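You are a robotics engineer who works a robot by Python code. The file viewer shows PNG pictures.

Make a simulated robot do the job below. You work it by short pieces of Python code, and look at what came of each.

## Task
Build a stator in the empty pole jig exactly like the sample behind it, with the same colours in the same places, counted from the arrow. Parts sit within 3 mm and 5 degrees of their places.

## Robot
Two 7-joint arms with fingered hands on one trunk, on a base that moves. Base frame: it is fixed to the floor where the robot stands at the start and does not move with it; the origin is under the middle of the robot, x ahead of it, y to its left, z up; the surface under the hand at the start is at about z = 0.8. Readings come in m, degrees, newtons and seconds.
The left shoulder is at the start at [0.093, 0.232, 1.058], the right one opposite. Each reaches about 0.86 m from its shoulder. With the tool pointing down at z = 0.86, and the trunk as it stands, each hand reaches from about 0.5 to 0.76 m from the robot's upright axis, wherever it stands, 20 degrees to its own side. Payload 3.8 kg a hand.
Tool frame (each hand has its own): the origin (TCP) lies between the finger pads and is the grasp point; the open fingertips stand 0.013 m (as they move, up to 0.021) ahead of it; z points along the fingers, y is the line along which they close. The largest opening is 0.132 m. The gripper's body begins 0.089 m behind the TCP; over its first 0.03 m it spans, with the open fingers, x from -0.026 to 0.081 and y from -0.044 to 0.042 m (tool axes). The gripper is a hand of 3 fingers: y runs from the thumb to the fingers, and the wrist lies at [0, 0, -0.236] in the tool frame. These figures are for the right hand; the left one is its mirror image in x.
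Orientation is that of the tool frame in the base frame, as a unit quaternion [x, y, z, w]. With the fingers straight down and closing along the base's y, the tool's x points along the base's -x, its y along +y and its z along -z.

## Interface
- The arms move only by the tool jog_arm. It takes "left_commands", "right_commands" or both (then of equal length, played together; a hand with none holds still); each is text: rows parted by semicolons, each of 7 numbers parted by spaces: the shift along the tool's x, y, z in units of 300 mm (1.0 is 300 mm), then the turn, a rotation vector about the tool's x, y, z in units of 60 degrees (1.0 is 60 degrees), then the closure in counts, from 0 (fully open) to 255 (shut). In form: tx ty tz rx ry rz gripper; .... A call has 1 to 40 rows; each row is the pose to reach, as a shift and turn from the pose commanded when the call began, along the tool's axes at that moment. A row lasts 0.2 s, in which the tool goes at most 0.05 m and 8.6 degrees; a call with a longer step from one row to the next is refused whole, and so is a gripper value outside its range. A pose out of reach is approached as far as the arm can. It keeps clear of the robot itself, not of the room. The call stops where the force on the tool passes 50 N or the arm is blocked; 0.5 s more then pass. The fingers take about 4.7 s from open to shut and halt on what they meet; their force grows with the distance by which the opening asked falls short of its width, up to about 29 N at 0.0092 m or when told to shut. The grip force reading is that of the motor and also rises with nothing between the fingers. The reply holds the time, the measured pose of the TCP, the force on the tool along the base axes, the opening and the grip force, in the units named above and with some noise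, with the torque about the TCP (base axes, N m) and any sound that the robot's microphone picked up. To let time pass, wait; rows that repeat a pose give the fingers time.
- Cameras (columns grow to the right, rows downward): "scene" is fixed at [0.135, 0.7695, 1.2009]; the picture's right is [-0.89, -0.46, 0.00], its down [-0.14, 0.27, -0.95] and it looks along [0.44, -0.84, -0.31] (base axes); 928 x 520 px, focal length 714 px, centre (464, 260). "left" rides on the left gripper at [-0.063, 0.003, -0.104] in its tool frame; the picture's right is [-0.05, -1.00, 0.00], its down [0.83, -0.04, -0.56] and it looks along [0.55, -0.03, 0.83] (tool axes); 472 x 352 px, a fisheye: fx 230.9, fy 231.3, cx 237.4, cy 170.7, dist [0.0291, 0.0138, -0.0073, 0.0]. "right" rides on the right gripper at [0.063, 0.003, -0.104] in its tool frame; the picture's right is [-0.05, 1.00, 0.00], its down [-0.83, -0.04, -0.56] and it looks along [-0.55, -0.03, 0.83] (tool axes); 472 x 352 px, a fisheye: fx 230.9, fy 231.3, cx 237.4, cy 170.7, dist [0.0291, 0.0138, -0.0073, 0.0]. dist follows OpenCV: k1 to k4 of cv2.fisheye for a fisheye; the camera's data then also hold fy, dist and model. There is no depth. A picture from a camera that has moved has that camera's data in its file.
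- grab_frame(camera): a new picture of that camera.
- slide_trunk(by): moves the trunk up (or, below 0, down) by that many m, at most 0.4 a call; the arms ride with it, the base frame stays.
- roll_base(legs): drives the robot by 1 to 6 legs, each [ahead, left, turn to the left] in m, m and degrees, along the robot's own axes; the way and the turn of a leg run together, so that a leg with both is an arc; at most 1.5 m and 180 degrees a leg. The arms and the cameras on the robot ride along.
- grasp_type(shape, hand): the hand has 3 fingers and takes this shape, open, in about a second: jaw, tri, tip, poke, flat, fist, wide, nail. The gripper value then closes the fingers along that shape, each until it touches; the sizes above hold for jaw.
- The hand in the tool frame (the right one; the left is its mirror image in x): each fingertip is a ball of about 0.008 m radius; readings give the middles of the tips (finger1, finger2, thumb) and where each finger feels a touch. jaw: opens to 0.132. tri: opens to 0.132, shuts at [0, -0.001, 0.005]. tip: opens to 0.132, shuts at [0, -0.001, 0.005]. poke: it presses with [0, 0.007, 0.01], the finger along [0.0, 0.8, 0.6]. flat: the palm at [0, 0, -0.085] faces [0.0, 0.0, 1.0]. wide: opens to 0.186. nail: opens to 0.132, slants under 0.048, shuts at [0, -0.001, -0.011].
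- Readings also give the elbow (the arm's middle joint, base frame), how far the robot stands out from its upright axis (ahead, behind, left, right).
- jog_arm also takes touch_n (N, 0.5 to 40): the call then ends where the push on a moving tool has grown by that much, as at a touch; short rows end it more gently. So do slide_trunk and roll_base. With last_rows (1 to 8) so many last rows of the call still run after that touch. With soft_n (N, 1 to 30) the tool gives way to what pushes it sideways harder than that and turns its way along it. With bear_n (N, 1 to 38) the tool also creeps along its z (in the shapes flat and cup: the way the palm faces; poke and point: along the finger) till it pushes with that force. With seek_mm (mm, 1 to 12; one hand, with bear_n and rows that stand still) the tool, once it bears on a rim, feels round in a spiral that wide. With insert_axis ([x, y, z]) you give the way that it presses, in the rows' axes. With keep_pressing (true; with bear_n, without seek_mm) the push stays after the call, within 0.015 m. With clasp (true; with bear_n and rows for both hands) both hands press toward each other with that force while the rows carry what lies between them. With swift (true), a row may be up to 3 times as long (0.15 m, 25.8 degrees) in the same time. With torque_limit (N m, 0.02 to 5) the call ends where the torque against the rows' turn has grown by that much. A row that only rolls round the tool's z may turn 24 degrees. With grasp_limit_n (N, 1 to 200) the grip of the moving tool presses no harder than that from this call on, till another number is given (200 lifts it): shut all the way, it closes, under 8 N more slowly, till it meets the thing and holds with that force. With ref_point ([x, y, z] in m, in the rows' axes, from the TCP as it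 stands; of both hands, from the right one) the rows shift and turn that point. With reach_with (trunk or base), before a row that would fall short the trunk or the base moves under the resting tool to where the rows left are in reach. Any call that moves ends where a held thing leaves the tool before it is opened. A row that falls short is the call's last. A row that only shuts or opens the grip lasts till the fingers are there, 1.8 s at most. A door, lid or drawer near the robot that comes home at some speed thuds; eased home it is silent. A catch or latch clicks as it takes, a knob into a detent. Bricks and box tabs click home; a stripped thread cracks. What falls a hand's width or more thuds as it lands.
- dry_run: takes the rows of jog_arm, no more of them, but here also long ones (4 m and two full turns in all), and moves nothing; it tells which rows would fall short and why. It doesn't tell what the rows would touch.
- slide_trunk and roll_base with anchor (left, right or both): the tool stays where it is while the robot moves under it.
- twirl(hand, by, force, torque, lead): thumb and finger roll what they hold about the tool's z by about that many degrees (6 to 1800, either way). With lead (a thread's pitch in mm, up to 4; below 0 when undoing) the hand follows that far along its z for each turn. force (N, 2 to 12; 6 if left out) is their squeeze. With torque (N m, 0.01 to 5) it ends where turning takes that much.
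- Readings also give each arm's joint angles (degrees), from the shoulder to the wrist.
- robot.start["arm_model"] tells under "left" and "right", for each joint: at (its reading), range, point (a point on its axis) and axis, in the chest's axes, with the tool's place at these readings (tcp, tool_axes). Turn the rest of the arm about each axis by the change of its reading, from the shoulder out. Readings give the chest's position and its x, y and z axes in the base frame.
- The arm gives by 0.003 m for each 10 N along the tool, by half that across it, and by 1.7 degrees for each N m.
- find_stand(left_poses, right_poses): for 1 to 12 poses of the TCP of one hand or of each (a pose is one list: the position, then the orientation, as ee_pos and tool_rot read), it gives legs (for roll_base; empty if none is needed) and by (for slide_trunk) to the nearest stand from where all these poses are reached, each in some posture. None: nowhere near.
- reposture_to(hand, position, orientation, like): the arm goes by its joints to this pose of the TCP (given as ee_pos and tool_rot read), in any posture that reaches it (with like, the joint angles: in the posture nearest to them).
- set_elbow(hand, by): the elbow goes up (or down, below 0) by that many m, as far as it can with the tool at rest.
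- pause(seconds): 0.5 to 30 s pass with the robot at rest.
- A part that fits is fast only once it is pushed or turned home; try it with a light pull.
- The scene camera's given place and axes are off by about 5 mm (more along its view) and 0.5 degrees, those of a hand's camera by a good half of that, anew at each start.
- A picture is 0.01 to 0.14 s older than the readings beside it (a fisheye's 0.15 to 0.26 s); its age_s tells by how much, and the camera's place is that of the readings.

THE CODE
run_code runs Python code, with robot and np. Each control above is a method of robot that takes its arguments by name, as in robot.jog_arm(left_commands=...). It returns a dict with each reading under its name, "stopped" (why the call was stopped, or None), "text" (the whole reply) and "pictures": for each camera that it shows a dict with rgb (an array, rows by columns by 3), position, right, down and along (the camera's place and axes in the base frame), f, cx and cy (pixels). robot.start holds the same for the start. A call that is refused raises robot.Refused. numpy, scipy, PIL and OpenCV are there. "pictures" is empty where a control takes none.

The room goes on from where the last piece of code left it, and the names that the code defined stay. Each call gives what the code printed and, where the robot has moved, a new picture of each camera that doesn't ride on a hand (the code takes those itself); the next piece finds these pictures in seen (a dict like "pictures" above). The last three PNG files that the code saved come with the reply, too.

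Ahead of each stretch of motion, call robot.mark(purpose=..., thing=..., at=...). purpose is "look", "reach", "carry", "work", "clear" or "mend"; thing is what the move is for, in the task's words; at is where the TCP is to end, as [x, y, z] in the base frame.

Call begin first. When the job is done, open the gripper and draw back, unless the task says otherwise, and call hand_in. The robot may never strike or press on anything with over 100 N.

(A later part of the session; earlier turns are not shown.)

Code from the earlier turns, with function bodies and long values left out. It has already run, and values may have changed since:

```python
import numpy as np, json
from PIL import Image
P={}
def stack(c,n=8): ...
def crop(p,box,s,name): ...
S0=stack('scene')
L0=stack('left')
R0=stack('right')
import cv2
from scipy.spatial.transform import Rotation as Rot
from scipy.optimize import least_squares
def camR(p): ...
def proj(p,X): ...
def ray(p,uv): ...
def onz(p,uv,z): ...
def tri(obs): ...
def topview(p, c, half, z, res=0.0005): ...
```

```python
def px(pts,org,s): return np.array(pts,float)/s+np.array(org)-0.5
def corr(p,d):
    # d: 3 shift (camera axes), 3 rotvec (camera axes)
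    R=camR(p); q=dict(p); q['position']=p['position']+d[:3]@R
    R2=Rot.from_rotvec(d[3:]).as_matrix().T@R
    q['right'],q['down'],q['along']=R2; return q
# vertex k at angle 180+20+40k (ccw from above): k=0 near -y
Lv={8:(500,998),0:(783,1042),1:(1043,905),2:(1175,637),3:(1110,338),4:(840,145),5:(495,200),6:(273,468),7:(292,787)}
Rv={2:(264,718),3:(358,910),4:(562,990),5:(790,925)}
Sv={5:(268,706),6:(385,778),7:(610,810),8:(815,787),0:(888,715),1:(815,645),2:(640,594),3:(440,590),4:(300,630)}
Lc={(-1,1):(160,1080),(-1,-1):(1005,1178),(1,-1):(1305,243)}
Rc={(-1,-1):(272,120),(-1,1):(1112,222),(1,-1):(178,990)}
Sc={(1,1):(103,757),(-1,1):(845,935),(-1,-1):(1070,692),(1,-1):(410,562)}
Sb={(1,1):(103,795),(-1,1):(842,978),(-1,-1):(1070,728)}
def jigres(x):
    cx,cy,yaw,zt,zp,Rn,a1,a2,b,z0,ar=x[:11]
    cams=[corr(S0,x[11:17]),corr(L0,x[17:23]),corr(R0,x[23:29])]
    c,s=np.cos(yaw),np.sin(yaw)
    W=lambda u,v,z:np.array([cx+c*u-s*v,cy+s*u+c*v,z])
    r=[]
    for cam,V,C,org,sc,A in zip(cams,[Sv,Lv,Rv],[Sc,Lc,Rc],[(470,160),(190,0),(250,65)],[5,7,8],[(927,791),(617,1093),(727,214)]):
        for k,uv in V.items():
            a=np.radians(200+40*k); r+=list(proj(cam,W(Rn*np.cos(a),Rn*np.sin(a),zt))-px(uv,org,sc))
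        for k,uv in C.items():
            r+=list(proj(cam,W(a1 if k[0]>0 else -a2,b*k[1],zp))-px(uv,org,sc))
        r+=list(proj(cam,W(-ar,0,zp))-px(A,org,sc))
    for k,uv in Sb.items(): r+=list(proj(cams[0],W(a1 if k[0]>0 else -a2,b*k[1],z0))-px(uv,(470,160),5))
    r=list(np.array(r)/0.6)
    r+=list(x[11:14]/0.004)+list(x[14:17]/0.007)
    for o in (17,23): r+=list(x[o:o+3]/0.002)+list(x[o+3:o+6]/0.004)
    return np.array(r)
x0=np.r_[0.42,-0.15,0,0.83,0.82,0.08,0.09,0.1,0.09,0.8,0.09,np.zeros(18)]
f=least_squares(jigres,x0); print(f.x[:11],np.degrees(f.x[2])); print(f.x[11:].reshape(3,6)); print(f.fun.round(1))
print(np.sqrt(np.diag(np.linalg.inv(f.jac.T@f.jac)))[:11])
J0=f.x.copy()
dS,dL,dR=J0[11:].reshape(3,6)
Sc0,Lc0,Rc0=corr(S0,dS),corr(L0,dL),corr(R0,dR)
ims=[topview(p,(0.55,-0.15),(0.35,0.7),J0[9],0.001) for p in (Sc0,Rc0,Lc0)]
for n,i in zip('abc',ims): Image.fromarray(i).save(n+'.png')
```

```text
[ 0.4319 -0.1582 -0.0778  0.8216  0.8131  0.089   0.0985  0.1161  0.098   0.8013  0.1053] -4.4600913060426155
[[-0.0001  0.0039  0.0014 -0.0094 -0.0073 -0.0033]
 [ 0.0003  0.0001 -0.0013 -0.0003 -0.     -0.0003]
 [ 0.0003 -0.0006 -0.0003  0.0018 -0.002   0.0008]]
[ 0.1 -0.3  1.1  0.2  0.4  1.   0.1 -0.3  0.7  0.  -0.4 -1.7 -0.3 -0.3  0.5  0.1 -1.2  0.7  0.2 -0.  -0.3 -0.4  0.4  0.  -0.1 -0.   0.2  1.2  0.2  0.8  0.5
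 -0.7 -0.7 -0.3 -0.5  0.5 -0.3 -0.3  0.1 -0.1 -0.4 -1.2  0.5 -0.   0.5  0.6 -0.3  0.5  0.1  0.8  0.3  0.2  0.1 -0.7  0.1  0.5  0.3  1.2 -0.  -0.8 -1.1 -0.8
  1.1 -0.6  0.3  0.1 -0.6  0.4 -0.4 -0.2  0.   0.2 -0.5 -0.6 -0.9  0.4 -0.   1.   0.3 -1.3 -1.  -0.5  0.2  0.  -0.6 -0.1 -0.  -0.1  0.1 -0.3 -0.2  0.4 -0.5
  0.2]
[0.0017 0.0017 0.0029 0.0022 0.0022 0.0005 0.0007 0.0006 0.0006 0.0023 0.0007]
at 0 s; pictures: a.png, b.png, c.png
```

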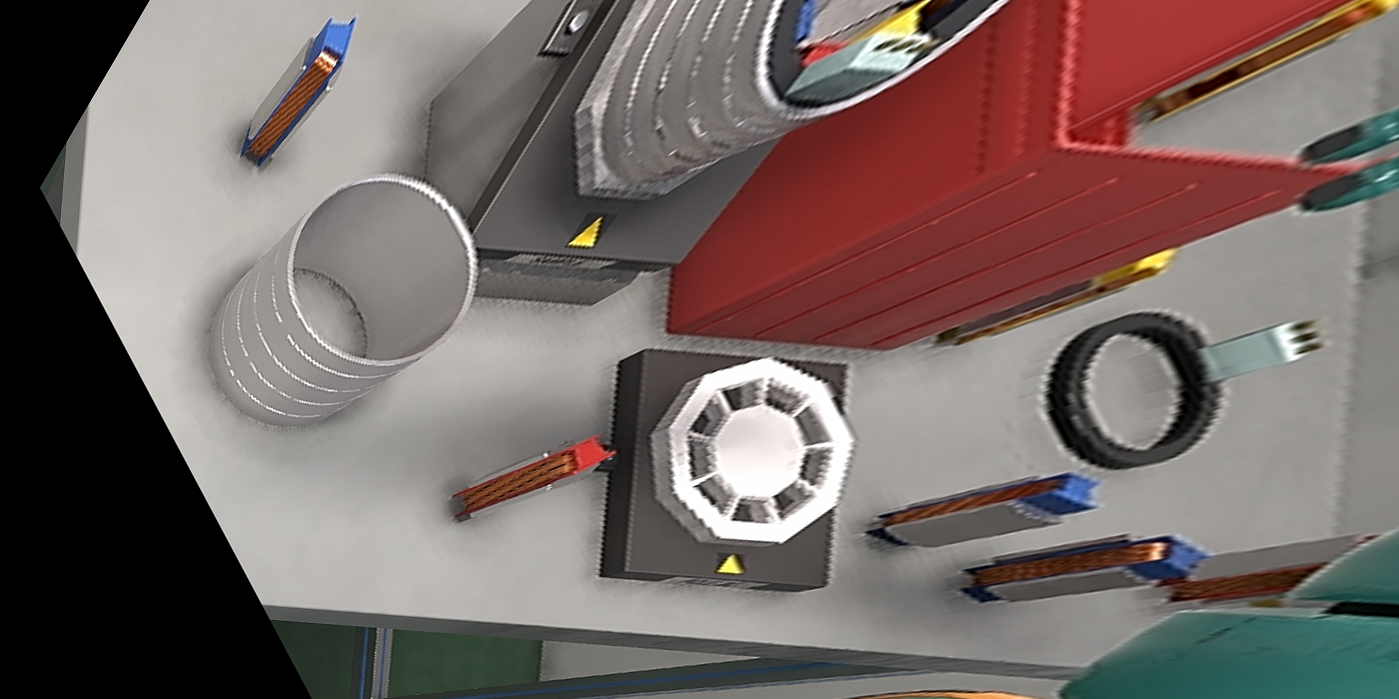

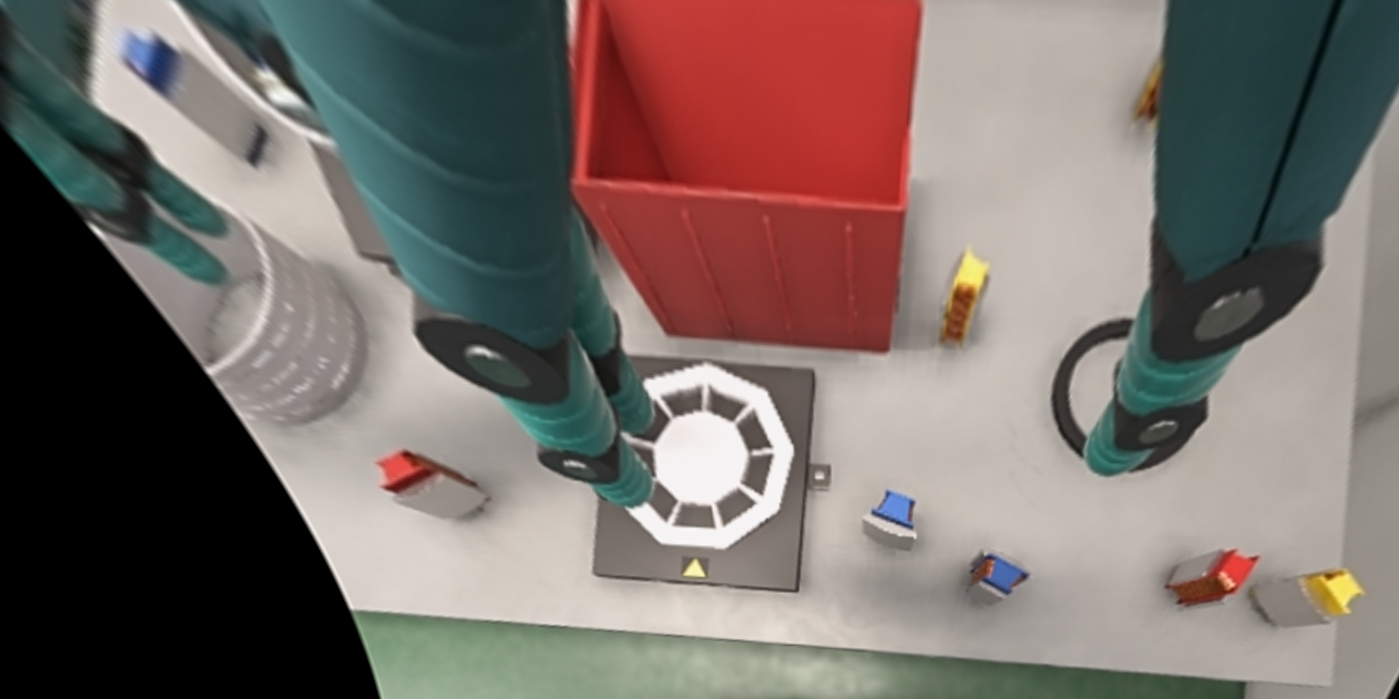

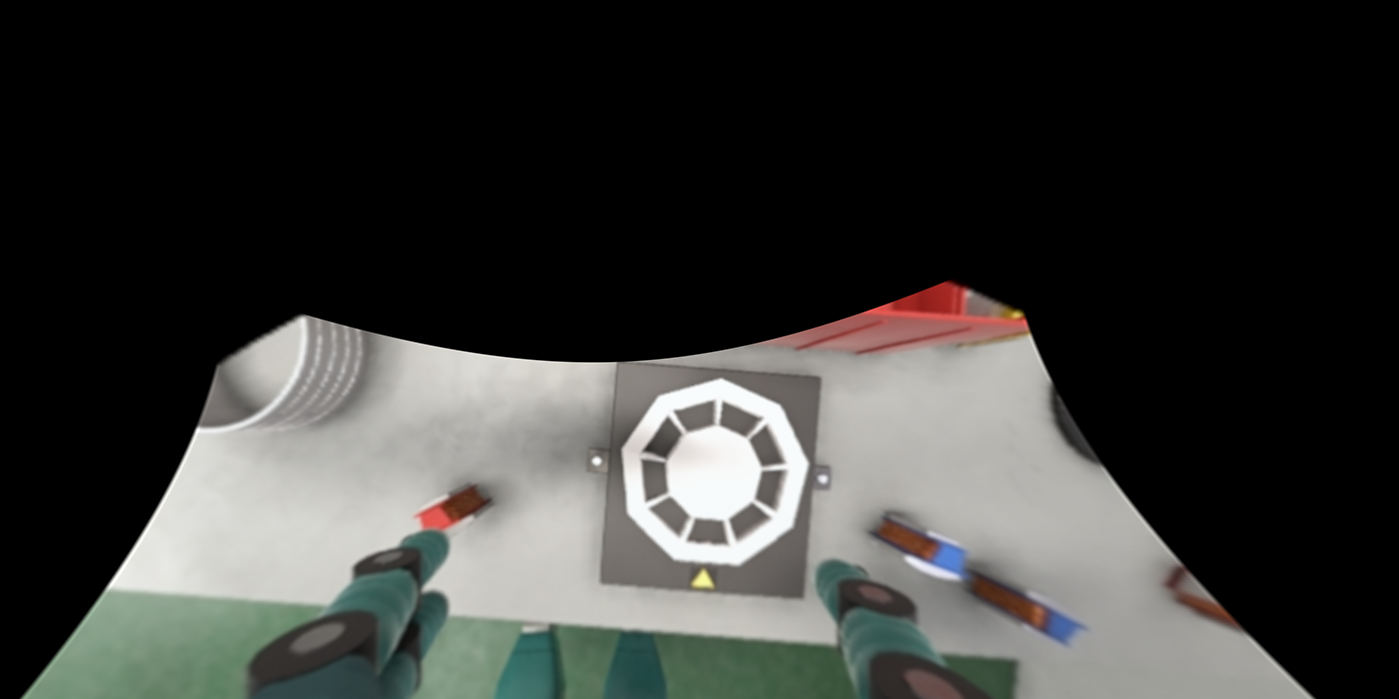

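```python
cx,cy,yaw,zt,zp,Rn,a1,a2,b,z0,ar=J0[:11]
crop(S0,(230,170,460,360),7,'a.png')
ims=[crop(S0,bx,12,'t.png') for bx in [(140,335,205,410),(515,325,580,400)]]
W=Image.new('RGB',(1560,900)); W.paste(ims[0],(0,0)); W.paste(ims[1],(780,0)); W.save('b.png')
ims=[crop(S0,bx,14,'t.png') for bx in [(638,228,725,290),(475,168,508,230)]]
W=Image.new('RGB',(1680,868)); W.paste(ims[0],(0,0)); W.paste(ims[1],(1218,0)); W.save('c.png')
```

```text
at 0 s; pictures: b.png, t.png, c.png
```

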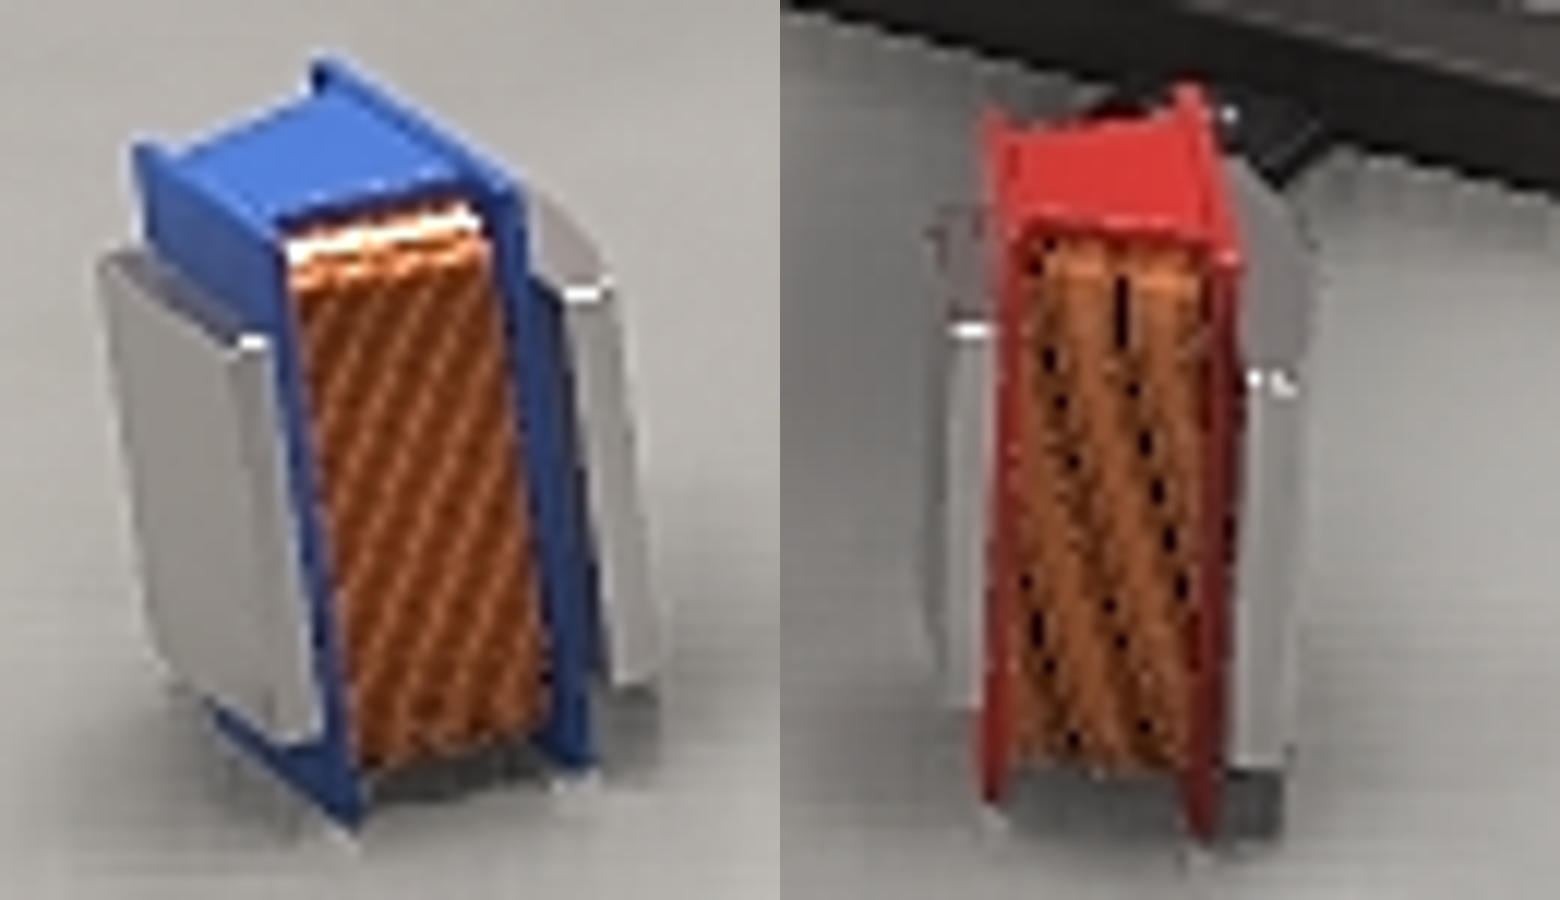

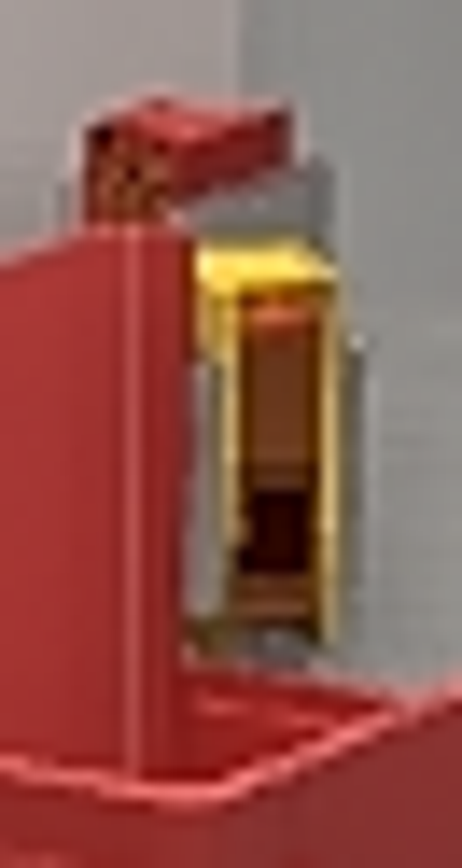

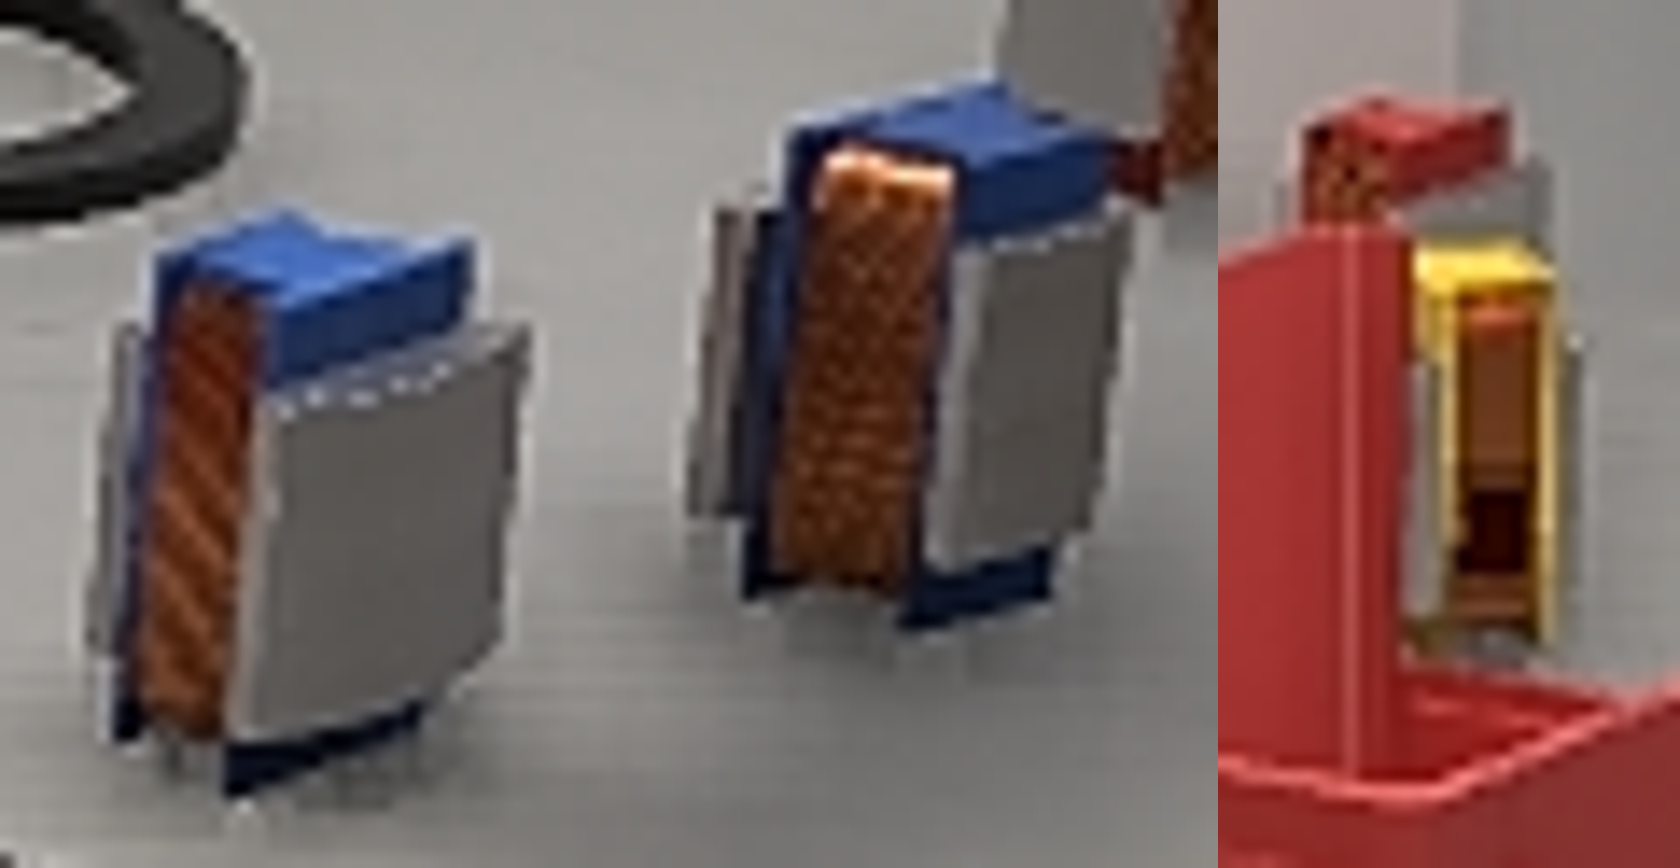

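View /workdir/runs/start0/a.png

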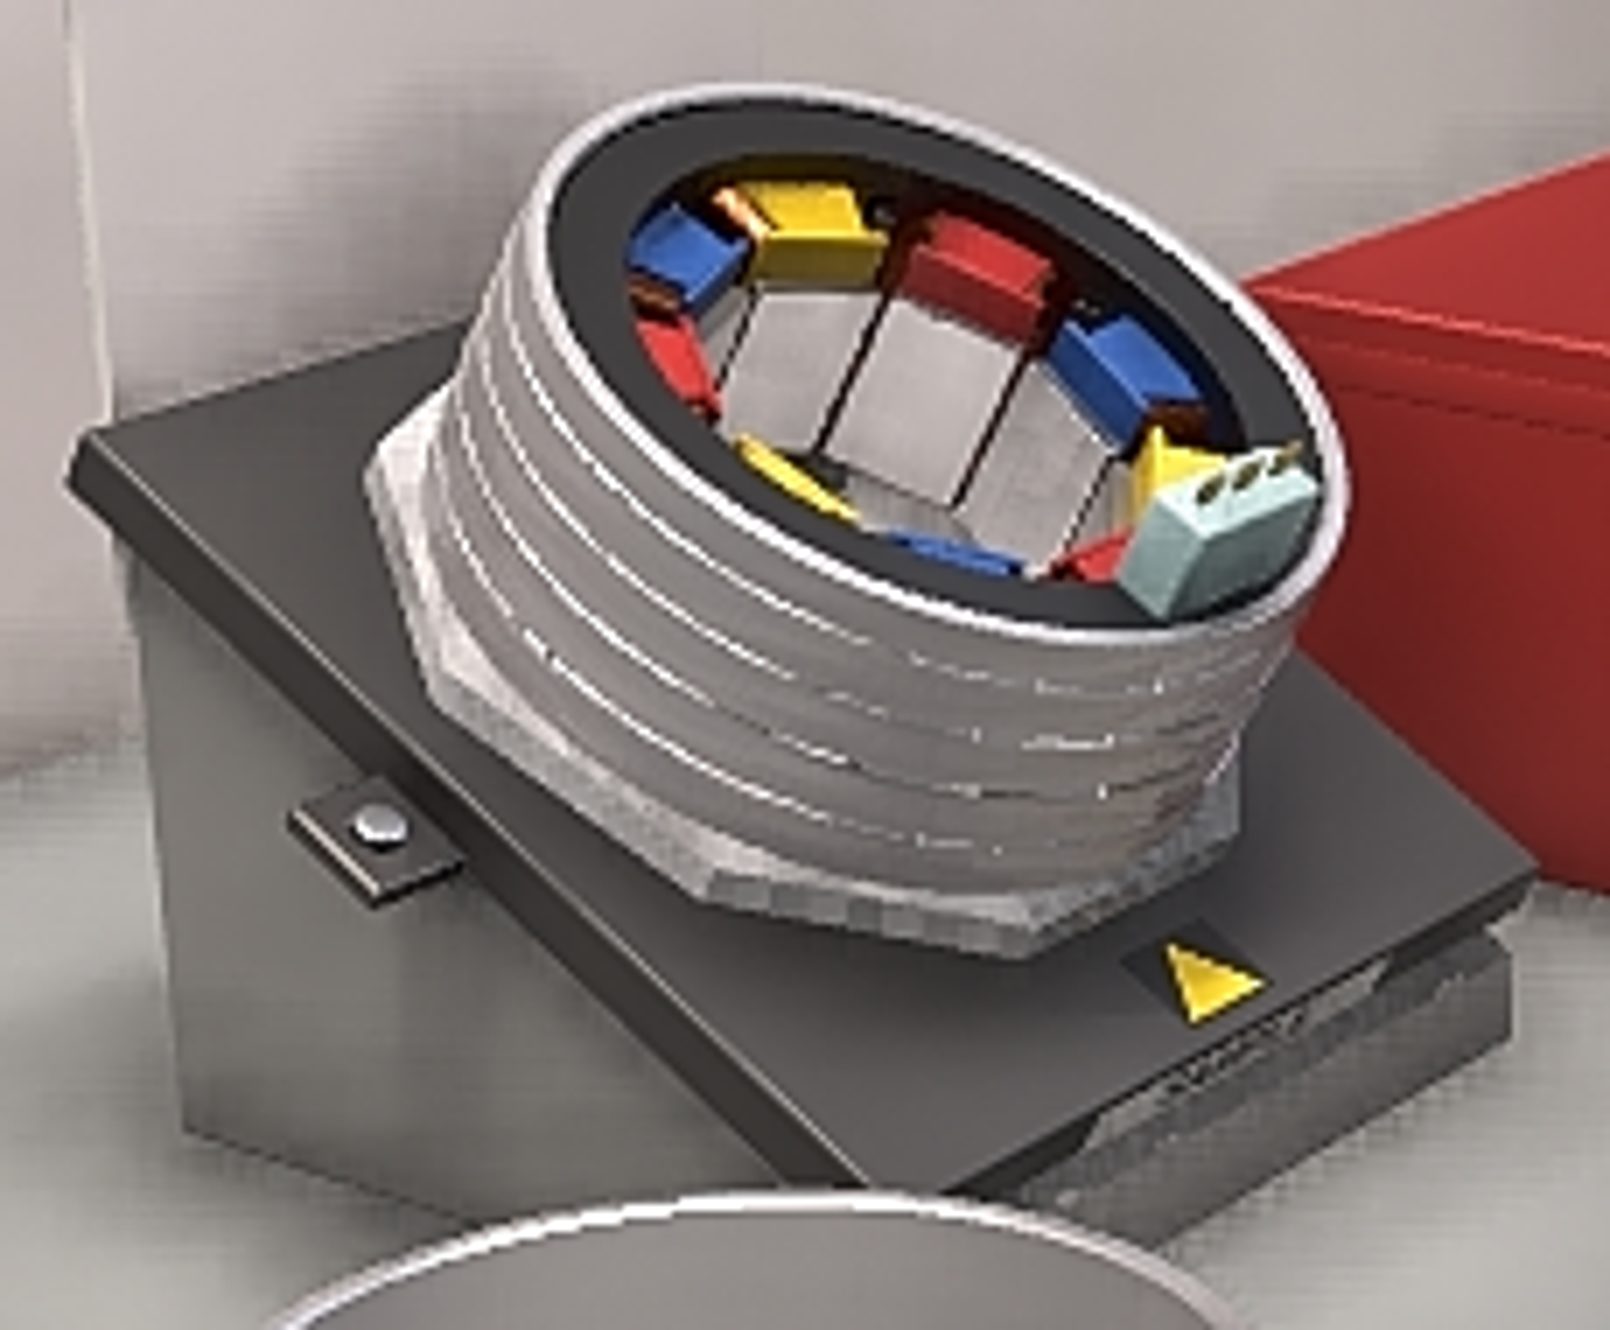

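```python
def vtx(k,z): a=np.radians(200+40*k); return [Rn*np.cos(a),Rn*np.sin(a),z]
M=[([a1,b,0],(86,436)),([-a2,-b,0],(1535,866)),([-ar,0,0],(1210,983)),(vtx(8,0),(1025,958)),(vtx(7,0),(700,900)),(vtx(6,0),(425,700)),(vtx(5,0),(365,490)),(vtx(0,0),(1238,835)),(vtx(8,.0085),(1035,922)),(vtx(7,.0085),(715,868)),(vtx(6,.0085),(440,665)),(vtx(5,.0085),(378,455)),([a1,b,-.012],(66,484))]
Xm=np.array([m[0] for m in M]); Um=px([m[1] for m in M],(230,170),7)
def sR(x): return Rot.from_euler('ZY',x[3:5]).as_matrix()
f=least_squares(lambda x:(proj(Sc0,Xm@sR(x).T+x[:3])-Um).ravel(),[0.68,0.05,0.88,0,-0.5])
print(f.x[:3],np.degrees(f.x[3:]),f.fun.round(1)); SP=f.x.copy()
Rs=sR(SP); q=dict(Sc0); q['position']=(Sc0['position']-SP[:3])@Rs
q['right'],q['down'],q['along']=camR(Sc0)@Rs; Ssam=q
def circ(cam,pts,c=None,z=None):
    def g(x):
        P_=onz(cam,pts,x[1]); return np.hypot(P_[:,0],P_[:,1])-x[0]
    f=least_squares(g,[0.07,0.06]); return f.x,f.fun
print('housing outer',circ(Ssam,px([(790,82),(528,215),(1350,490),(1150,643),(900,605),(1100,170),(600,395)],(230,170),7)))
print('ring inner',circ(Ssam,px([(625,260),(790,153),(1245,440),(1060,580),(800,500),(1050,225)],(230,170),7)))
print('ring outer',circ(Ssam,px([(556,230),(790,106),(1308,450),(1100,197)],(230,170),7)))
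ims=[topview(Ssam,(0,0),0.12,z,0.0003) for z in (0.06,0.068)]
Image.fromarray(np.hstack(ims)).save('a.png')
for z in (0.064,0.066,0.068): print(z,onz(Ssam,px([(1117,580),(1160,620)],(230,170),7),z))
for z in (0.082,0.084,0.086,0.088): print(z,onz(Ssam,px([(1155,497),(1200,542),(1317,488),(1275,448)],(230,170),7),z))
# pole model
def polepts(m):
    H,hb,wi,wo,ts,ws,z1,r1,t1,r2,t2=m
    d={}
    for s,n in ((1,'+'),(-1,'-')):
        for z,zi,nn in ((H,H-z1,'t'),(0,z1,'b')):
            d['i'+nn+n]=[-hb,s*wi,z]; d['o'+nn+n]=[hb,s*wo,z]; d['s'+nn+n]=[-hb-ts,s*ws,zi]; d['y'+nn+n]=[r1,s*t1,zi]; d['Y'+nn+n]=[r2,s*t2,zi]
    return d
def Rz(a): return Rot.from_euler('z',a).as_matrix()
obsB={'it+':(138,142),'it-':(278,228),'ot+':(330,58),'ot-':(525,190),'ib-':(352,830),'ib+':(210,715),'ob-':(597,770),'st+':(97,260),'st-':(240,345),'sb-':(292,742),'sb+':(158,660),'yt-':(565,297),'Yt-':(605,290),'yb-':(615,685),'Yb-':(655,675)}
obsR={'it+':(985,112),'it-':(1000,235),'ot+':(1198,85),'ot-':(1240,262),'ib-':(980,802),'ob-':(1215,838),'st-':(950,330),'sb-':(945,705),'yt-':(1250,378),'Yt-':(1297,388),'yb-':(1228,765),'Yb-':(1283,768)}
obsB1={'it+':(288,212),'it-':(155,262),'ot+':(473,243),'ot-':(270,315),'ob-':(232,797),'ib-':(113,740),'ob+':(425,722),'Yt+':(532,325),'Yb+':(500,652),'Yt-':(282,412),'Yb-':(248,742)}
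obsB1r={'it-':(1394,462),'it+':(1293,434),'ot-':(1440,397),'ot+':(1290,354),'Yt-':(1469,367),'Yt+':(1276,313)}
def poleres(x):
    d=polepts(x[:11]); r=[]
    for cam,o,org,s,off,pp in ((Sc0,obsB,(140,335),12,0,x[11:14]),(Sc0,obsR,(515,325),12,780,x[14:17]),(Sc0,obsB1,(638,228),14,0,x[17:20]),(Rc0,obsB1r,(0,60),6,0,x[20:23])):
        for k,uv in o.items():
            r+=list(proj(cam,Rz(pp[2])@d[k]+[pp[0],pp[1],z0])-px((uv[0]-off,uv[1]),org,s))
    return np.array(r)
f=least_squares(poleres,[0.06,0.009,0.013,0.02,0.003,0.014,0.009,0.009,0.022,0.014,0.025,0.752,0.295,-1.8,0.4,0.08,-2.8,0.37,-0.34,2.8,0.37,-0.34,2.8],loss='soft_l1')
print(f.x[:11]); print(f.x[11:].reshape(4,3)); print(f.fun.round(1)); PM=f.x.copy()
ims=[topview(p,(cx,cy),0.1,zt,0.00025) for p in (Lc0,Sc0)]
Image.fromarray(np.hstack(ims)).save('b.png')
```

```text
[0.6997 0.0408 0.8959] [ -4.6667 -29.5149] [-0.1  0.1  1.4 -1.5 -0.2 -0.7 -0.4 -0.3 -0.1 -0.2  0.7  0.7 -0.4 -0.9 -1.8  2.9  0.5  0.1 -0.1 -0.5  0.5  0.6 -0.4 -0.9  0.4  0.4]
housing outer (array([0.0807, 0.0706]), array([-0.0014, -0.0021, -0.0002,  0.0015,  0.0021,  0.0023, -0.0022]))
ring inner (array([0.061, 0.067]), array([-0.0013,  0.0003, -0.    ,  0.0006,  0.0002,  0.0002]))
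ring outer (array([0.0727, 0.0705]), array([ 0.0006, -0.0012, -0.0006,  0.0013]))
0.064 [[-0.0583  0.0113  0.064 ]
 [-0.0697  0.0118  0.064 ]]
0.066 [[-0.0596  0.0139  0.066 ]
 [-0.071   0.0145  0.066 ]]
0.068 [[-0.0609  0.0166  0.068 ]
 [-0.0723  0.0171  0.068 ]]
0.082 [[-0.057   0.0093  0.082 ]
 [-0.0695  0.0107  0.082 ]
 [-0.0683 -0.0257  0.082 ]
 [-0.0566 -0.0268  0.082 ]]
0.084 [[-0.0583  0.0121  0.084 ]
 [-0.0708  0.0135  0.084 ]
 [-0.0696 -0.0228  0.084 ]
 [-0.058  -0.0239  0.084 ]]
0.086 [[-0.0597  0.0149  0.086 ]
 [-0.0722  0.0162  0.086 ]
 [-0.071  -0.0199  0.086 ]
 [-0.0594 -0.021   0.086 ]]
0.088 [[-0.0611  0.0176  0.088 ]
 [-0.0735  0.019   0.088 ]
 [-0.0723 -0.017   0.088 ]
 [-0.0608 -0.0181  0.088 ]]
[0.0588 0.0103 0.0136 0.0195 0.0044 0.0134 0.0097 0.0111 0.0238 0.0153 0.0247]
[[ 0.755   0.2956 -1.8493]
 [ 0.4015  0.0812 -2.6682]
 [ 0.3703 -0.3355  2.778 ]
 [ 0.3688 -0.3414  2.7895]]
[-0.3  0.5 -1.   0.9 -0.2  0.2 -0.4 -0.3 -0.  -0.5  0.9  0.6  0.1 -0.4  0.4  0.  -0.7  0.7 -0.2  0.3  0.2 -1.2 -0.1 -0.1  0.6 -0.5  0.1 -0.1  0.7 -0.3 -0.
 -0.   0.5 -0.1 -0.2  0.2 -0.2  0.   0.6  0.1 -0.2 -0.2  0.5 -0.2 -0.2  0.3 -0.2  0.2 -0.2 -0.3  0.2 -0.  -0.5  0.2  0.2 -0.  -0.3 -0.3  0.1 -0.1  0.4 -0.4
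 -0.1  0.4 -0.3  0.3  0.2  0.3 -0.1 -0.1 -0.1 -0.3 -0.2 -0.   0.1  0.1  0.2 -0.  -0.4 -0.1  0.4 -0.3 -0.3 -0.2 -0.2  0.3  0.1  0.3]
at 0 s; pictures: a.png, b.png
```

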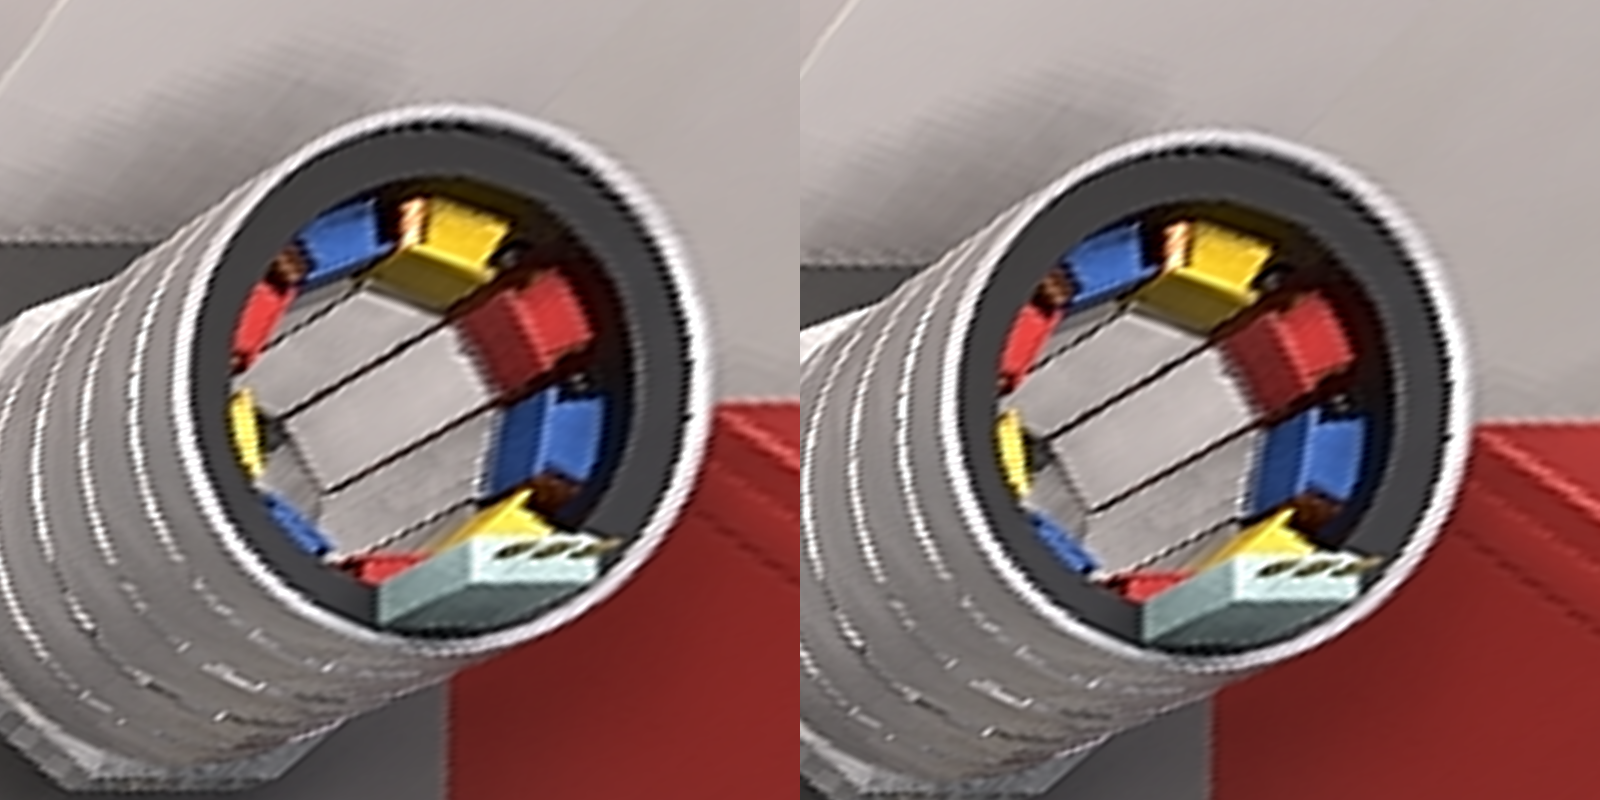

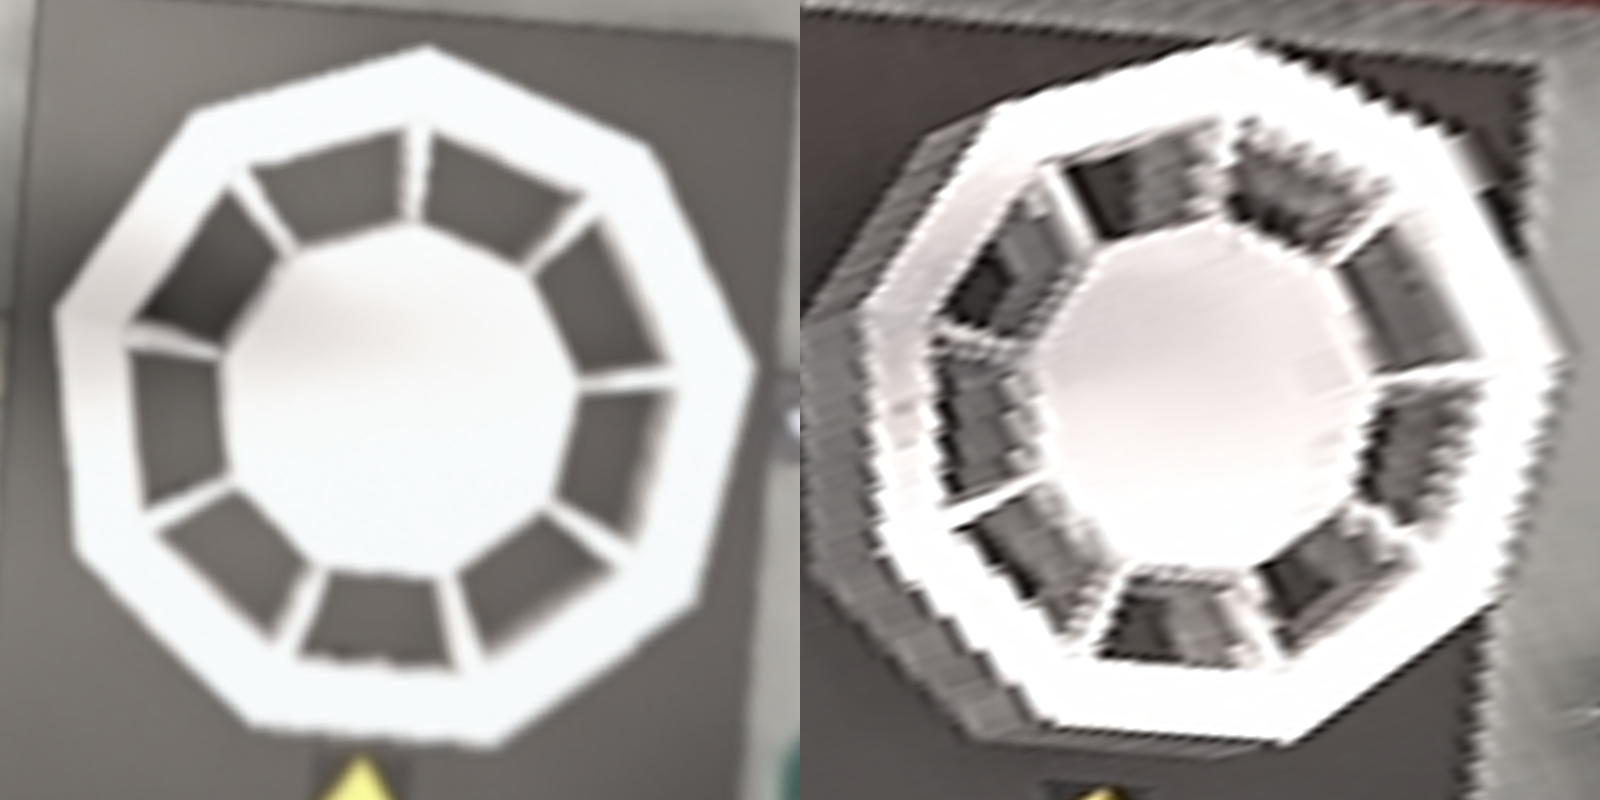

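```python
def toolR(psi):
    a=np.radians(psi); y=np.array([np.cos(a),np.sin(a),0]); z=np.array([0,0,-1.]); return np.stack([np.cross(y,z),y,z],1)
def pose(p,psi): return [float(v) for v in list(p)+list(Rot.from_matrix(toolR(psi)).as_quat())]
ZT=0.80; H=0.058
# top corners of poles
def ptop(cam,pts,org,s): return onz(cam,px(pts,org,s),ZT+H)
print('R3',ptop(Sc0,[(88,135),(158,100),(295,110),(190,150)],(475,168),14))
print('Y3',ptop(Sc0,[(200,250),(300,243),(338,272),(225,285)],(475,168),14), onz(Sc0,px([(330,645),(225,660)],(475,168),14),ZT))
print('Y3 base',onz(Rc0,px([(945,1195),(900,1185)],(0,60),6),ZT))
print('Y2',ptop(Rc0,[(1188,952),(1175,1000),(1235,1022),(1256,955)],(0,60),6))
print('B2',ptop(Rc0,[(925,163),(1025,205),(1022,290),(878,228)],(0,60),6))
print('R2',ptop(Rc0,[(395,312),(380,392),(320,382),(340,270)],(0,60),6))
print('Y1',ptop(Rc0,[(115,328),(170,385),(203,360),(120,278)],(0,60),6))
print('bin near-left top',tri([(Sc0,px((95,325),(470,160),5)),(Rc0,px((710,476),(0,0),2))]))
print('bin near-right top',tri([(Sc0,px((428,180),(470,160),5)),(Rc0,px((1395,1082),(0,60),6))]))
print('bin far-right top',tri([(Sc0,px((75,122),(470,160),5)),(Rc0,px((1392,1335),(0,60),6))]))
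def fs(**k):
    try:
        r=robot.find_stand(**k); print(r['text'])
    except Exception as e: print('ERR',e)
fs(left_poses=[pose((0.755,0.296,0.843),254),pose((0.755,0.296,0.93),254),pose((0.40,0.08,0.843),207),pose((0.39,-0.12,0.855),135.5)])
fs(left_poses=[pose((0.755,0.296,0.843),254)])
fs(right_poses=[pose((0.79,-0.6,0.843),25)])
fs(right_poses=[pose((0.86,-0.68,0.843),140)])
fs(right_poses=[pose((0.86,-0.68,0.843),140),pose((0.86,-0.68,0.93),140),pose((0.3,-0.715,0.843),110),pose((0.315,-0.435,0.843),-25),pose((0.39,-0.19,0.855),215),pose((0.43,-0.1,0.855),95)])
```

```text
R3 [[ 0.8636 -0.6861  0.858 ]
 [ 0.8661 -0.7173  0.858 ]
 [ 0.8423 -0.7207  0.858 ]
 [ 0.8435 -0.6833  0.858 ]]
Y3 [[ 0.8087 -0.6159  0.858 ]
 [ 0.797  -0.6279  0.858 ]
 [ 0.7828 -0.6118  0.858 ]
 [ 0.7943 -0.5952  0.858 ]] [[ 0.7803 -0.6056  0.8   ]
 [ 0.7907 -0.5896  0.8   ]]
Y3 base [[ 0.7807 -0.5815  0.8   ]
 [ 0.774  -0.6035  0.8   ]]
Y2 [[ 0.5537 -0.4117  0.858 ]
 [ 0.5766 -0.4201  0.858 ]
 [ 0.5881 -0.4011  0.858 ]
 [ 0.5557 -0.3894  0.858 ]]
B2 [[ 0.2972 -0.4388  0.858 ]
 [ 0.3104 -0.4157  0.858 ]
 [ 0.3316 -0.4201  0.858 ]
 [ 0.3116 -0.4541  0.858 ]]
R2 [[ 0.3116 -0.6109  0.858 ]
 [ 0.3342 -0.6274  0.858 ]
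 [ 0.3276 -0.6506  0.858 ]
 [ 0.296  -0.6269  0.858 ]]
Y1 [[ 0.295  -0.7379  0.858 ]
 [ 0.318  -0.7205  0.858 ]
 [ 0.3127 -0.6996  0.858 ]
 [ 0.2799 -0.7261  0.858 ]]
bin near-left top (array([ 0.5646, -0.1152,  0.9231]), [array([0.2, 0.3]), array([0. , 0.3])])
bin near-right top (array([ 0.5502, -0.3424,  0.9192]), [array([0.5, 0.8]), array([0.1, 0.9])])
bin far-right top (array([ 0.6893, -0.3533,  0.9236]), [array([0.1, 0.2]), array([0. , 0.2])])
legs: [[0.15, 0.15, 0.0], [0.0, 0.0, -15.0]]
by: 0.0
legs: [[0.15, 0.0, 0.0], [0.0, 0.0, -15.0]]
by: 0.0
legs: [[0.225, -0.15, 0.0], [0.0, 0.0, 15.0]]
by: 0.1
legs: [[0.15, -0.45, 0.0], [0.0, 0.0, 30.0]]
by: 0.1
legs: None
by: None
at 0 s; pictures: scene
```

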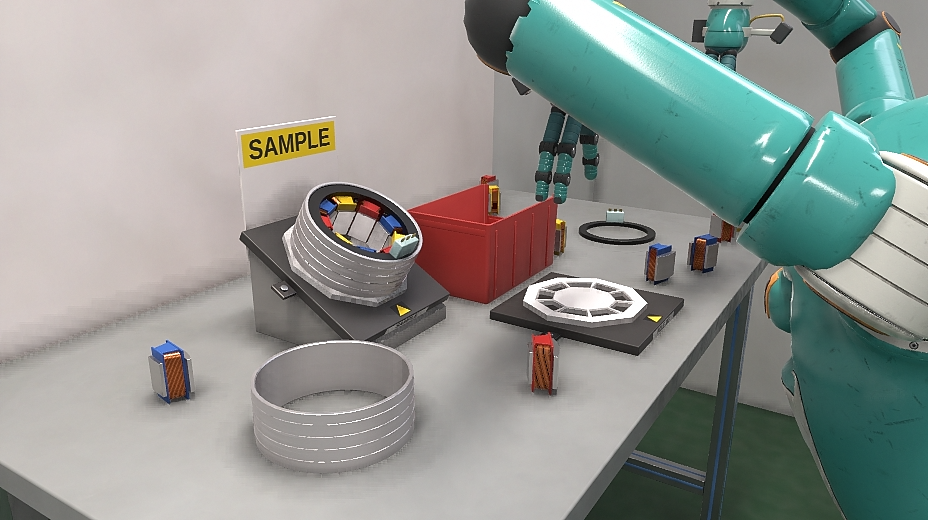

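```python
print('belly cam',tri([(Sc0,(769,297)),(Lc0,(187,275))]))
print('knee tip',tri([(Sc0,(783,378)),(Lc0,(187,226))]))
print('feet',onz(Lc0,[(175,177),(233,181)],0.1), onz(Rc0,[(275,5),(335,10),(375,14)],0.05))
print('right wall',onz(Rc0,[(33,0),(40,62)],0.0), onz(Sc0,[(685,388),(790,416)],0))
print('table leg',onz(Sc0,[(750,290)],0.77), 'table corners',onz(Rc0,[(15,73)],0.8),onz(Sc0,[(500,190),(0,463),(565,519),(0,365)],0.8))
AM=robot.start['arm_model']
def fk(hand,q,full=False):
    m=AM[hand]; R=np.eye(3); t=np.zeros(3); pts=[]; axs=[]
    for i in range(7):
        p=np.array(m['point'][i]); a=np.array(m['axis'][i]); a=a/np.linalg.norm(a)
        pts.append(R@p+t); axs.append(R@a)
        Ri=cv2.Rodrigues(a*np.radians(q[i]-m['at'][i]))[0]
        t=R@(p-Ri@p)+t; R=R@Ri
    T=R@np.array(m['tcp'])+t; RT=R@np.array(m['tool_axes']).T
    return (T,RT,np.array(pts),np.array(axs)) if full else (T,RT)
st=robot.start
Cp=np.array(st['chest position']); CR=np.array(st['chest axes']).T
for h in ('left','right'):
    T,RT,pts,axs=fk(h,st[h+'_joint angles'],True); print(CR@T+Cp); print(CR@RT); print(pts@CR.T+Cp)
def rowsfor(p0,R0_,poses,g):
    out=[]
    for i,(p,R) in enumerate(poses):
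        t=R0_.T@(np.array(p)-p0)/0.3; r=np.degrees(Rot.from_matrix(R0_.T@R).as_rotvec())/60
        out.append(' '.join(f'{v:.5f}' for v in list(t)+list(r))+f' {int(round(g[i] if hasattr(g,"__len__") else g))}')
    return '; '.join(out)
r=robot.dry_run(left_commands=rowsfor(np.array(st['left_ee_pos']),toolR(90),[((0.40,0.08,0.92),toolR(207)),((0.40,0.08,0.843),toolR(207)),((0.40,0.08,0.9),toolR(207)),((0.375,-0.154,0.9),toolR(175)),((0.375,-0.154,0.855),toolR(175))],0)); print(r)
r=robot.dry_run(right_commands=rowsfor(np.array(st['right_ee_pos']),toolR(90),[((0.369,-0.34,0.92),toolR(160)),((0.369,-0.34,0.843),toolR(160)),((0.369,-0.34,0.9),toolR(160)),((0.39,-0.12,0.9),toolR(135)),((0.39,-0.12,0.855),toolR(135))],0)); print(r)
```

```text
belly cam (array([ 0.1778, -0.0167,  0.9228]), [array([ 4. , -4.3]), array([-1. , -3.8])])
knee tip (array([ 0.1617, -0.0046,  0.8243]), [array([-7.7,  5.2]), array([1.5, 4.9])])
feet [[-0.2382  0.2242  0.1   ]
 [-0.2477 -0.0957  0.1   ]] [[ 0.1057 -0.1417  0.05  ]
 [ 0.1122  0.1443  0.05  ]
 [ 0.1027  0.3629  0.05  ]]
right wall [[-0.2156 -1.4636  0.    ]
 [ 0.1692 -1.5028  0.    ]] [[ 0.4926 -1.5338  0.    ]
 [ 0.1563 -1.5033  0.    ]]
table leg [ 0.2372 -0.4507  0.77  ] table corners [ 0.2157 -0.781   0.8   ] [[ 0.8757 -0.8181  0.8   ]
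 [ 0.7966  0.4614  0.8   ]
 [ 0.2952  0.2857  0.8   ]
 [ 1.0035  0.34    0.8   ]]
[ 0.4322 -0.0819  1.0085]
[[-1.0001 -0.0025 -0.0002]
 [-0.0026  1.     -0.0007]
 [ 0.0002 -0.0007 -1.0001]]
[[ 0.0655  0.1742  1.0333]
 [ 0.0932  0.2323  1.0583]
 [ 0.1797  0.2345  1.1016]
 [ 0.3814  0.2101  1.2041]
 [ 0.4156  0.1191  1.2261]
 [ 0.4323 -0.0817  1.2448]
 [ 0.4323 -0.0818  1.1899]]
[ 0.3013 -0.32    1.0704]
[[-1.      0.0016  0.    ]
 [ 0.0016  1.     -0.0006]
 [-0.     -0.0006 -1.    ]]
[[ 0.0655 -0.1736  1.0333]
 [ 0.0838 -0.2401  1.0321]
 [ 0.0917 -0.3292  1.0692]
 [ 0.1303 -0.5268  1.1752]
 [ 0.1933 -0.4731  1.2307]
 [ 0.3013 -0.3199  1.3068]
 [ 0.3013 -0.3199  1.2517]]
{'stopped': None, 'text': 'every row is in reach\nleft fingertips at the last pose, as now bent (base frame): [[0.303, -0.136, 0.85], [0.301, -0.16, 0.85], [0.45, -0.161, 0.851]]', 'every row is in reach': '', 'left fingertips at the last pose, as now bent (base frame)': [[0.303, -0.136, 0.85], [0.301, -0.16, 0.85], [0.45, -0.161, 0.851]], 'pictures': {}}
{'stopped': None, 'text': 'right hand would fall short: row 4, 5 (row 4: the arm would meet the other arm; short by 0.033 m and 4.0 degrees; the last pose is in reach with the trunk moved by -0.1 m; with reach_with the robot looks for a place from which the rows are in reach)\nright fingertips at the last pose, as now bent (base frame): [[0.329, -0.076, 0.851], [0.346, -0.059, 0.851], [0.443, -0.173, 0.852]]', 'right hand would fall short': 'row 4, 5 (row 4: the arm would meet the other arm; short by 0.033 m and 4.0 degrees; the last pose is in reach with the trunk moved by -0.1 m; with reach_with the robot looks for a place from which the rows are in reach)', 'right fingertips at the last pose, as now bent (base frame)': [[0.329, -0.076, 0.851], [0.346,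 -0.059, 0.851], [0.443, -0.173, 0.852]], 'pictures': {}}
at 0 s; pictures: scene
```

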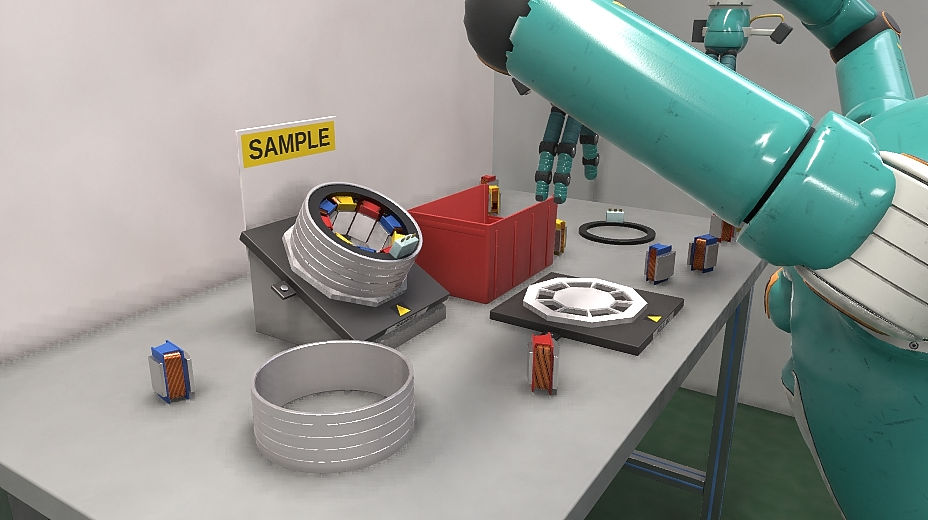

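```python
def ony(p,uv,y):
    d=ray(p,uv); t=(y-p['position'][1])/d[:,1]; return np.squeeze(p['position']+d*t[:,None])
print(ony(Sc0,[(764,297),(790,335),(782,378),(795,420),(815,460),(845,519)],0.0))
for x in (0.62,0.66,0.68,0.70,0.72,0.755,0.78,0.82,0.86,0.9):
    r=robot.dry_run(left_commands=rowsfor(np.array(st['left_ee_pos']),toolR(90),[((0.5,0.1,0.95),toolR(170)),((x,0.296,0.843),toolR(254))],0)); print(x,r['text'].split('\n')[0])
crop(S0,(700,100,928,520),3,'a.png')
crop(L0,(100,160,330,330),5,'b.png')
```

```text
[[0.1849 0.     0.9223]
 [0.1547 0.     0.885 ]
 [0.1559 0.     0.8342]
 [0.1368 0.     0.7882]
 [0.1111 0.     0.7459]
 [0.0726 0.     0.6834]]
0.62 every row is in reach
0.66 every row is in reach
0.68 every row is in reach
0.7 every row is in reach
0.72 left hand would fall short: row 2 (row 2: the arm is stretched; short by 0.008 m and 2.0 degrees; the last pose is in reach with the trunk moved by -0.05 m; with reach_with the robot looks for a place from which the rows are in reach)
0.755 left hand would fall short: row 2 (row 2: the arm is stretched; short by 0.053 m and 13.0 degrees; no clear posture reaches the last pose from here; it does with the base 0.1 m ahead and 0.0 to the left; it does with the tool turned by [15.0, -26.0, 0.0] degrees about the base axes; with reach_with the robot looks for a place from which the rows are in reach)
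0.78 left hand would fall short: row 2 (row 2: the arm is stretched; short by 0.084 m and 20.0 degrees; no clear posture reaches the last pose from here; it does with the base 0.2 m ahead and 0.0 to the left; with reach_with the robot looks for a place from which the rows are in reach)
0.82 left hand would fall short: row 2 (row 2: the arm is stretched; short by 0.13 m and 28.0 degrees; no clear posture reaches the last pose from here; it does with the base 0.2 m ahead and 0.0 to the left; with reach_with the robot looks for a place from which the rows are in reach)
0.86 left hand would fall short: row 2 (row 2: the arm is stretched; short by 0.173 m and 35.0 degrees; no clear posture reaches the last pose from here; it does with the base 0.2 m ahead and 0.0 to the left; with reach_with the robot looks for a place from which the rows are in reach)
0.9 left hand would fall short: row 2 (row 2: the arm is stretched; short by 0.215 m and 40.0 degrees; no clear posture reaches the last pose from here; it does with the base 0.3 m ahead and 0.0 to the left; with reach_with the robot looks for a place from which the rows are in reach)
at 0 s; pictures: scene, a.png, b.png
```

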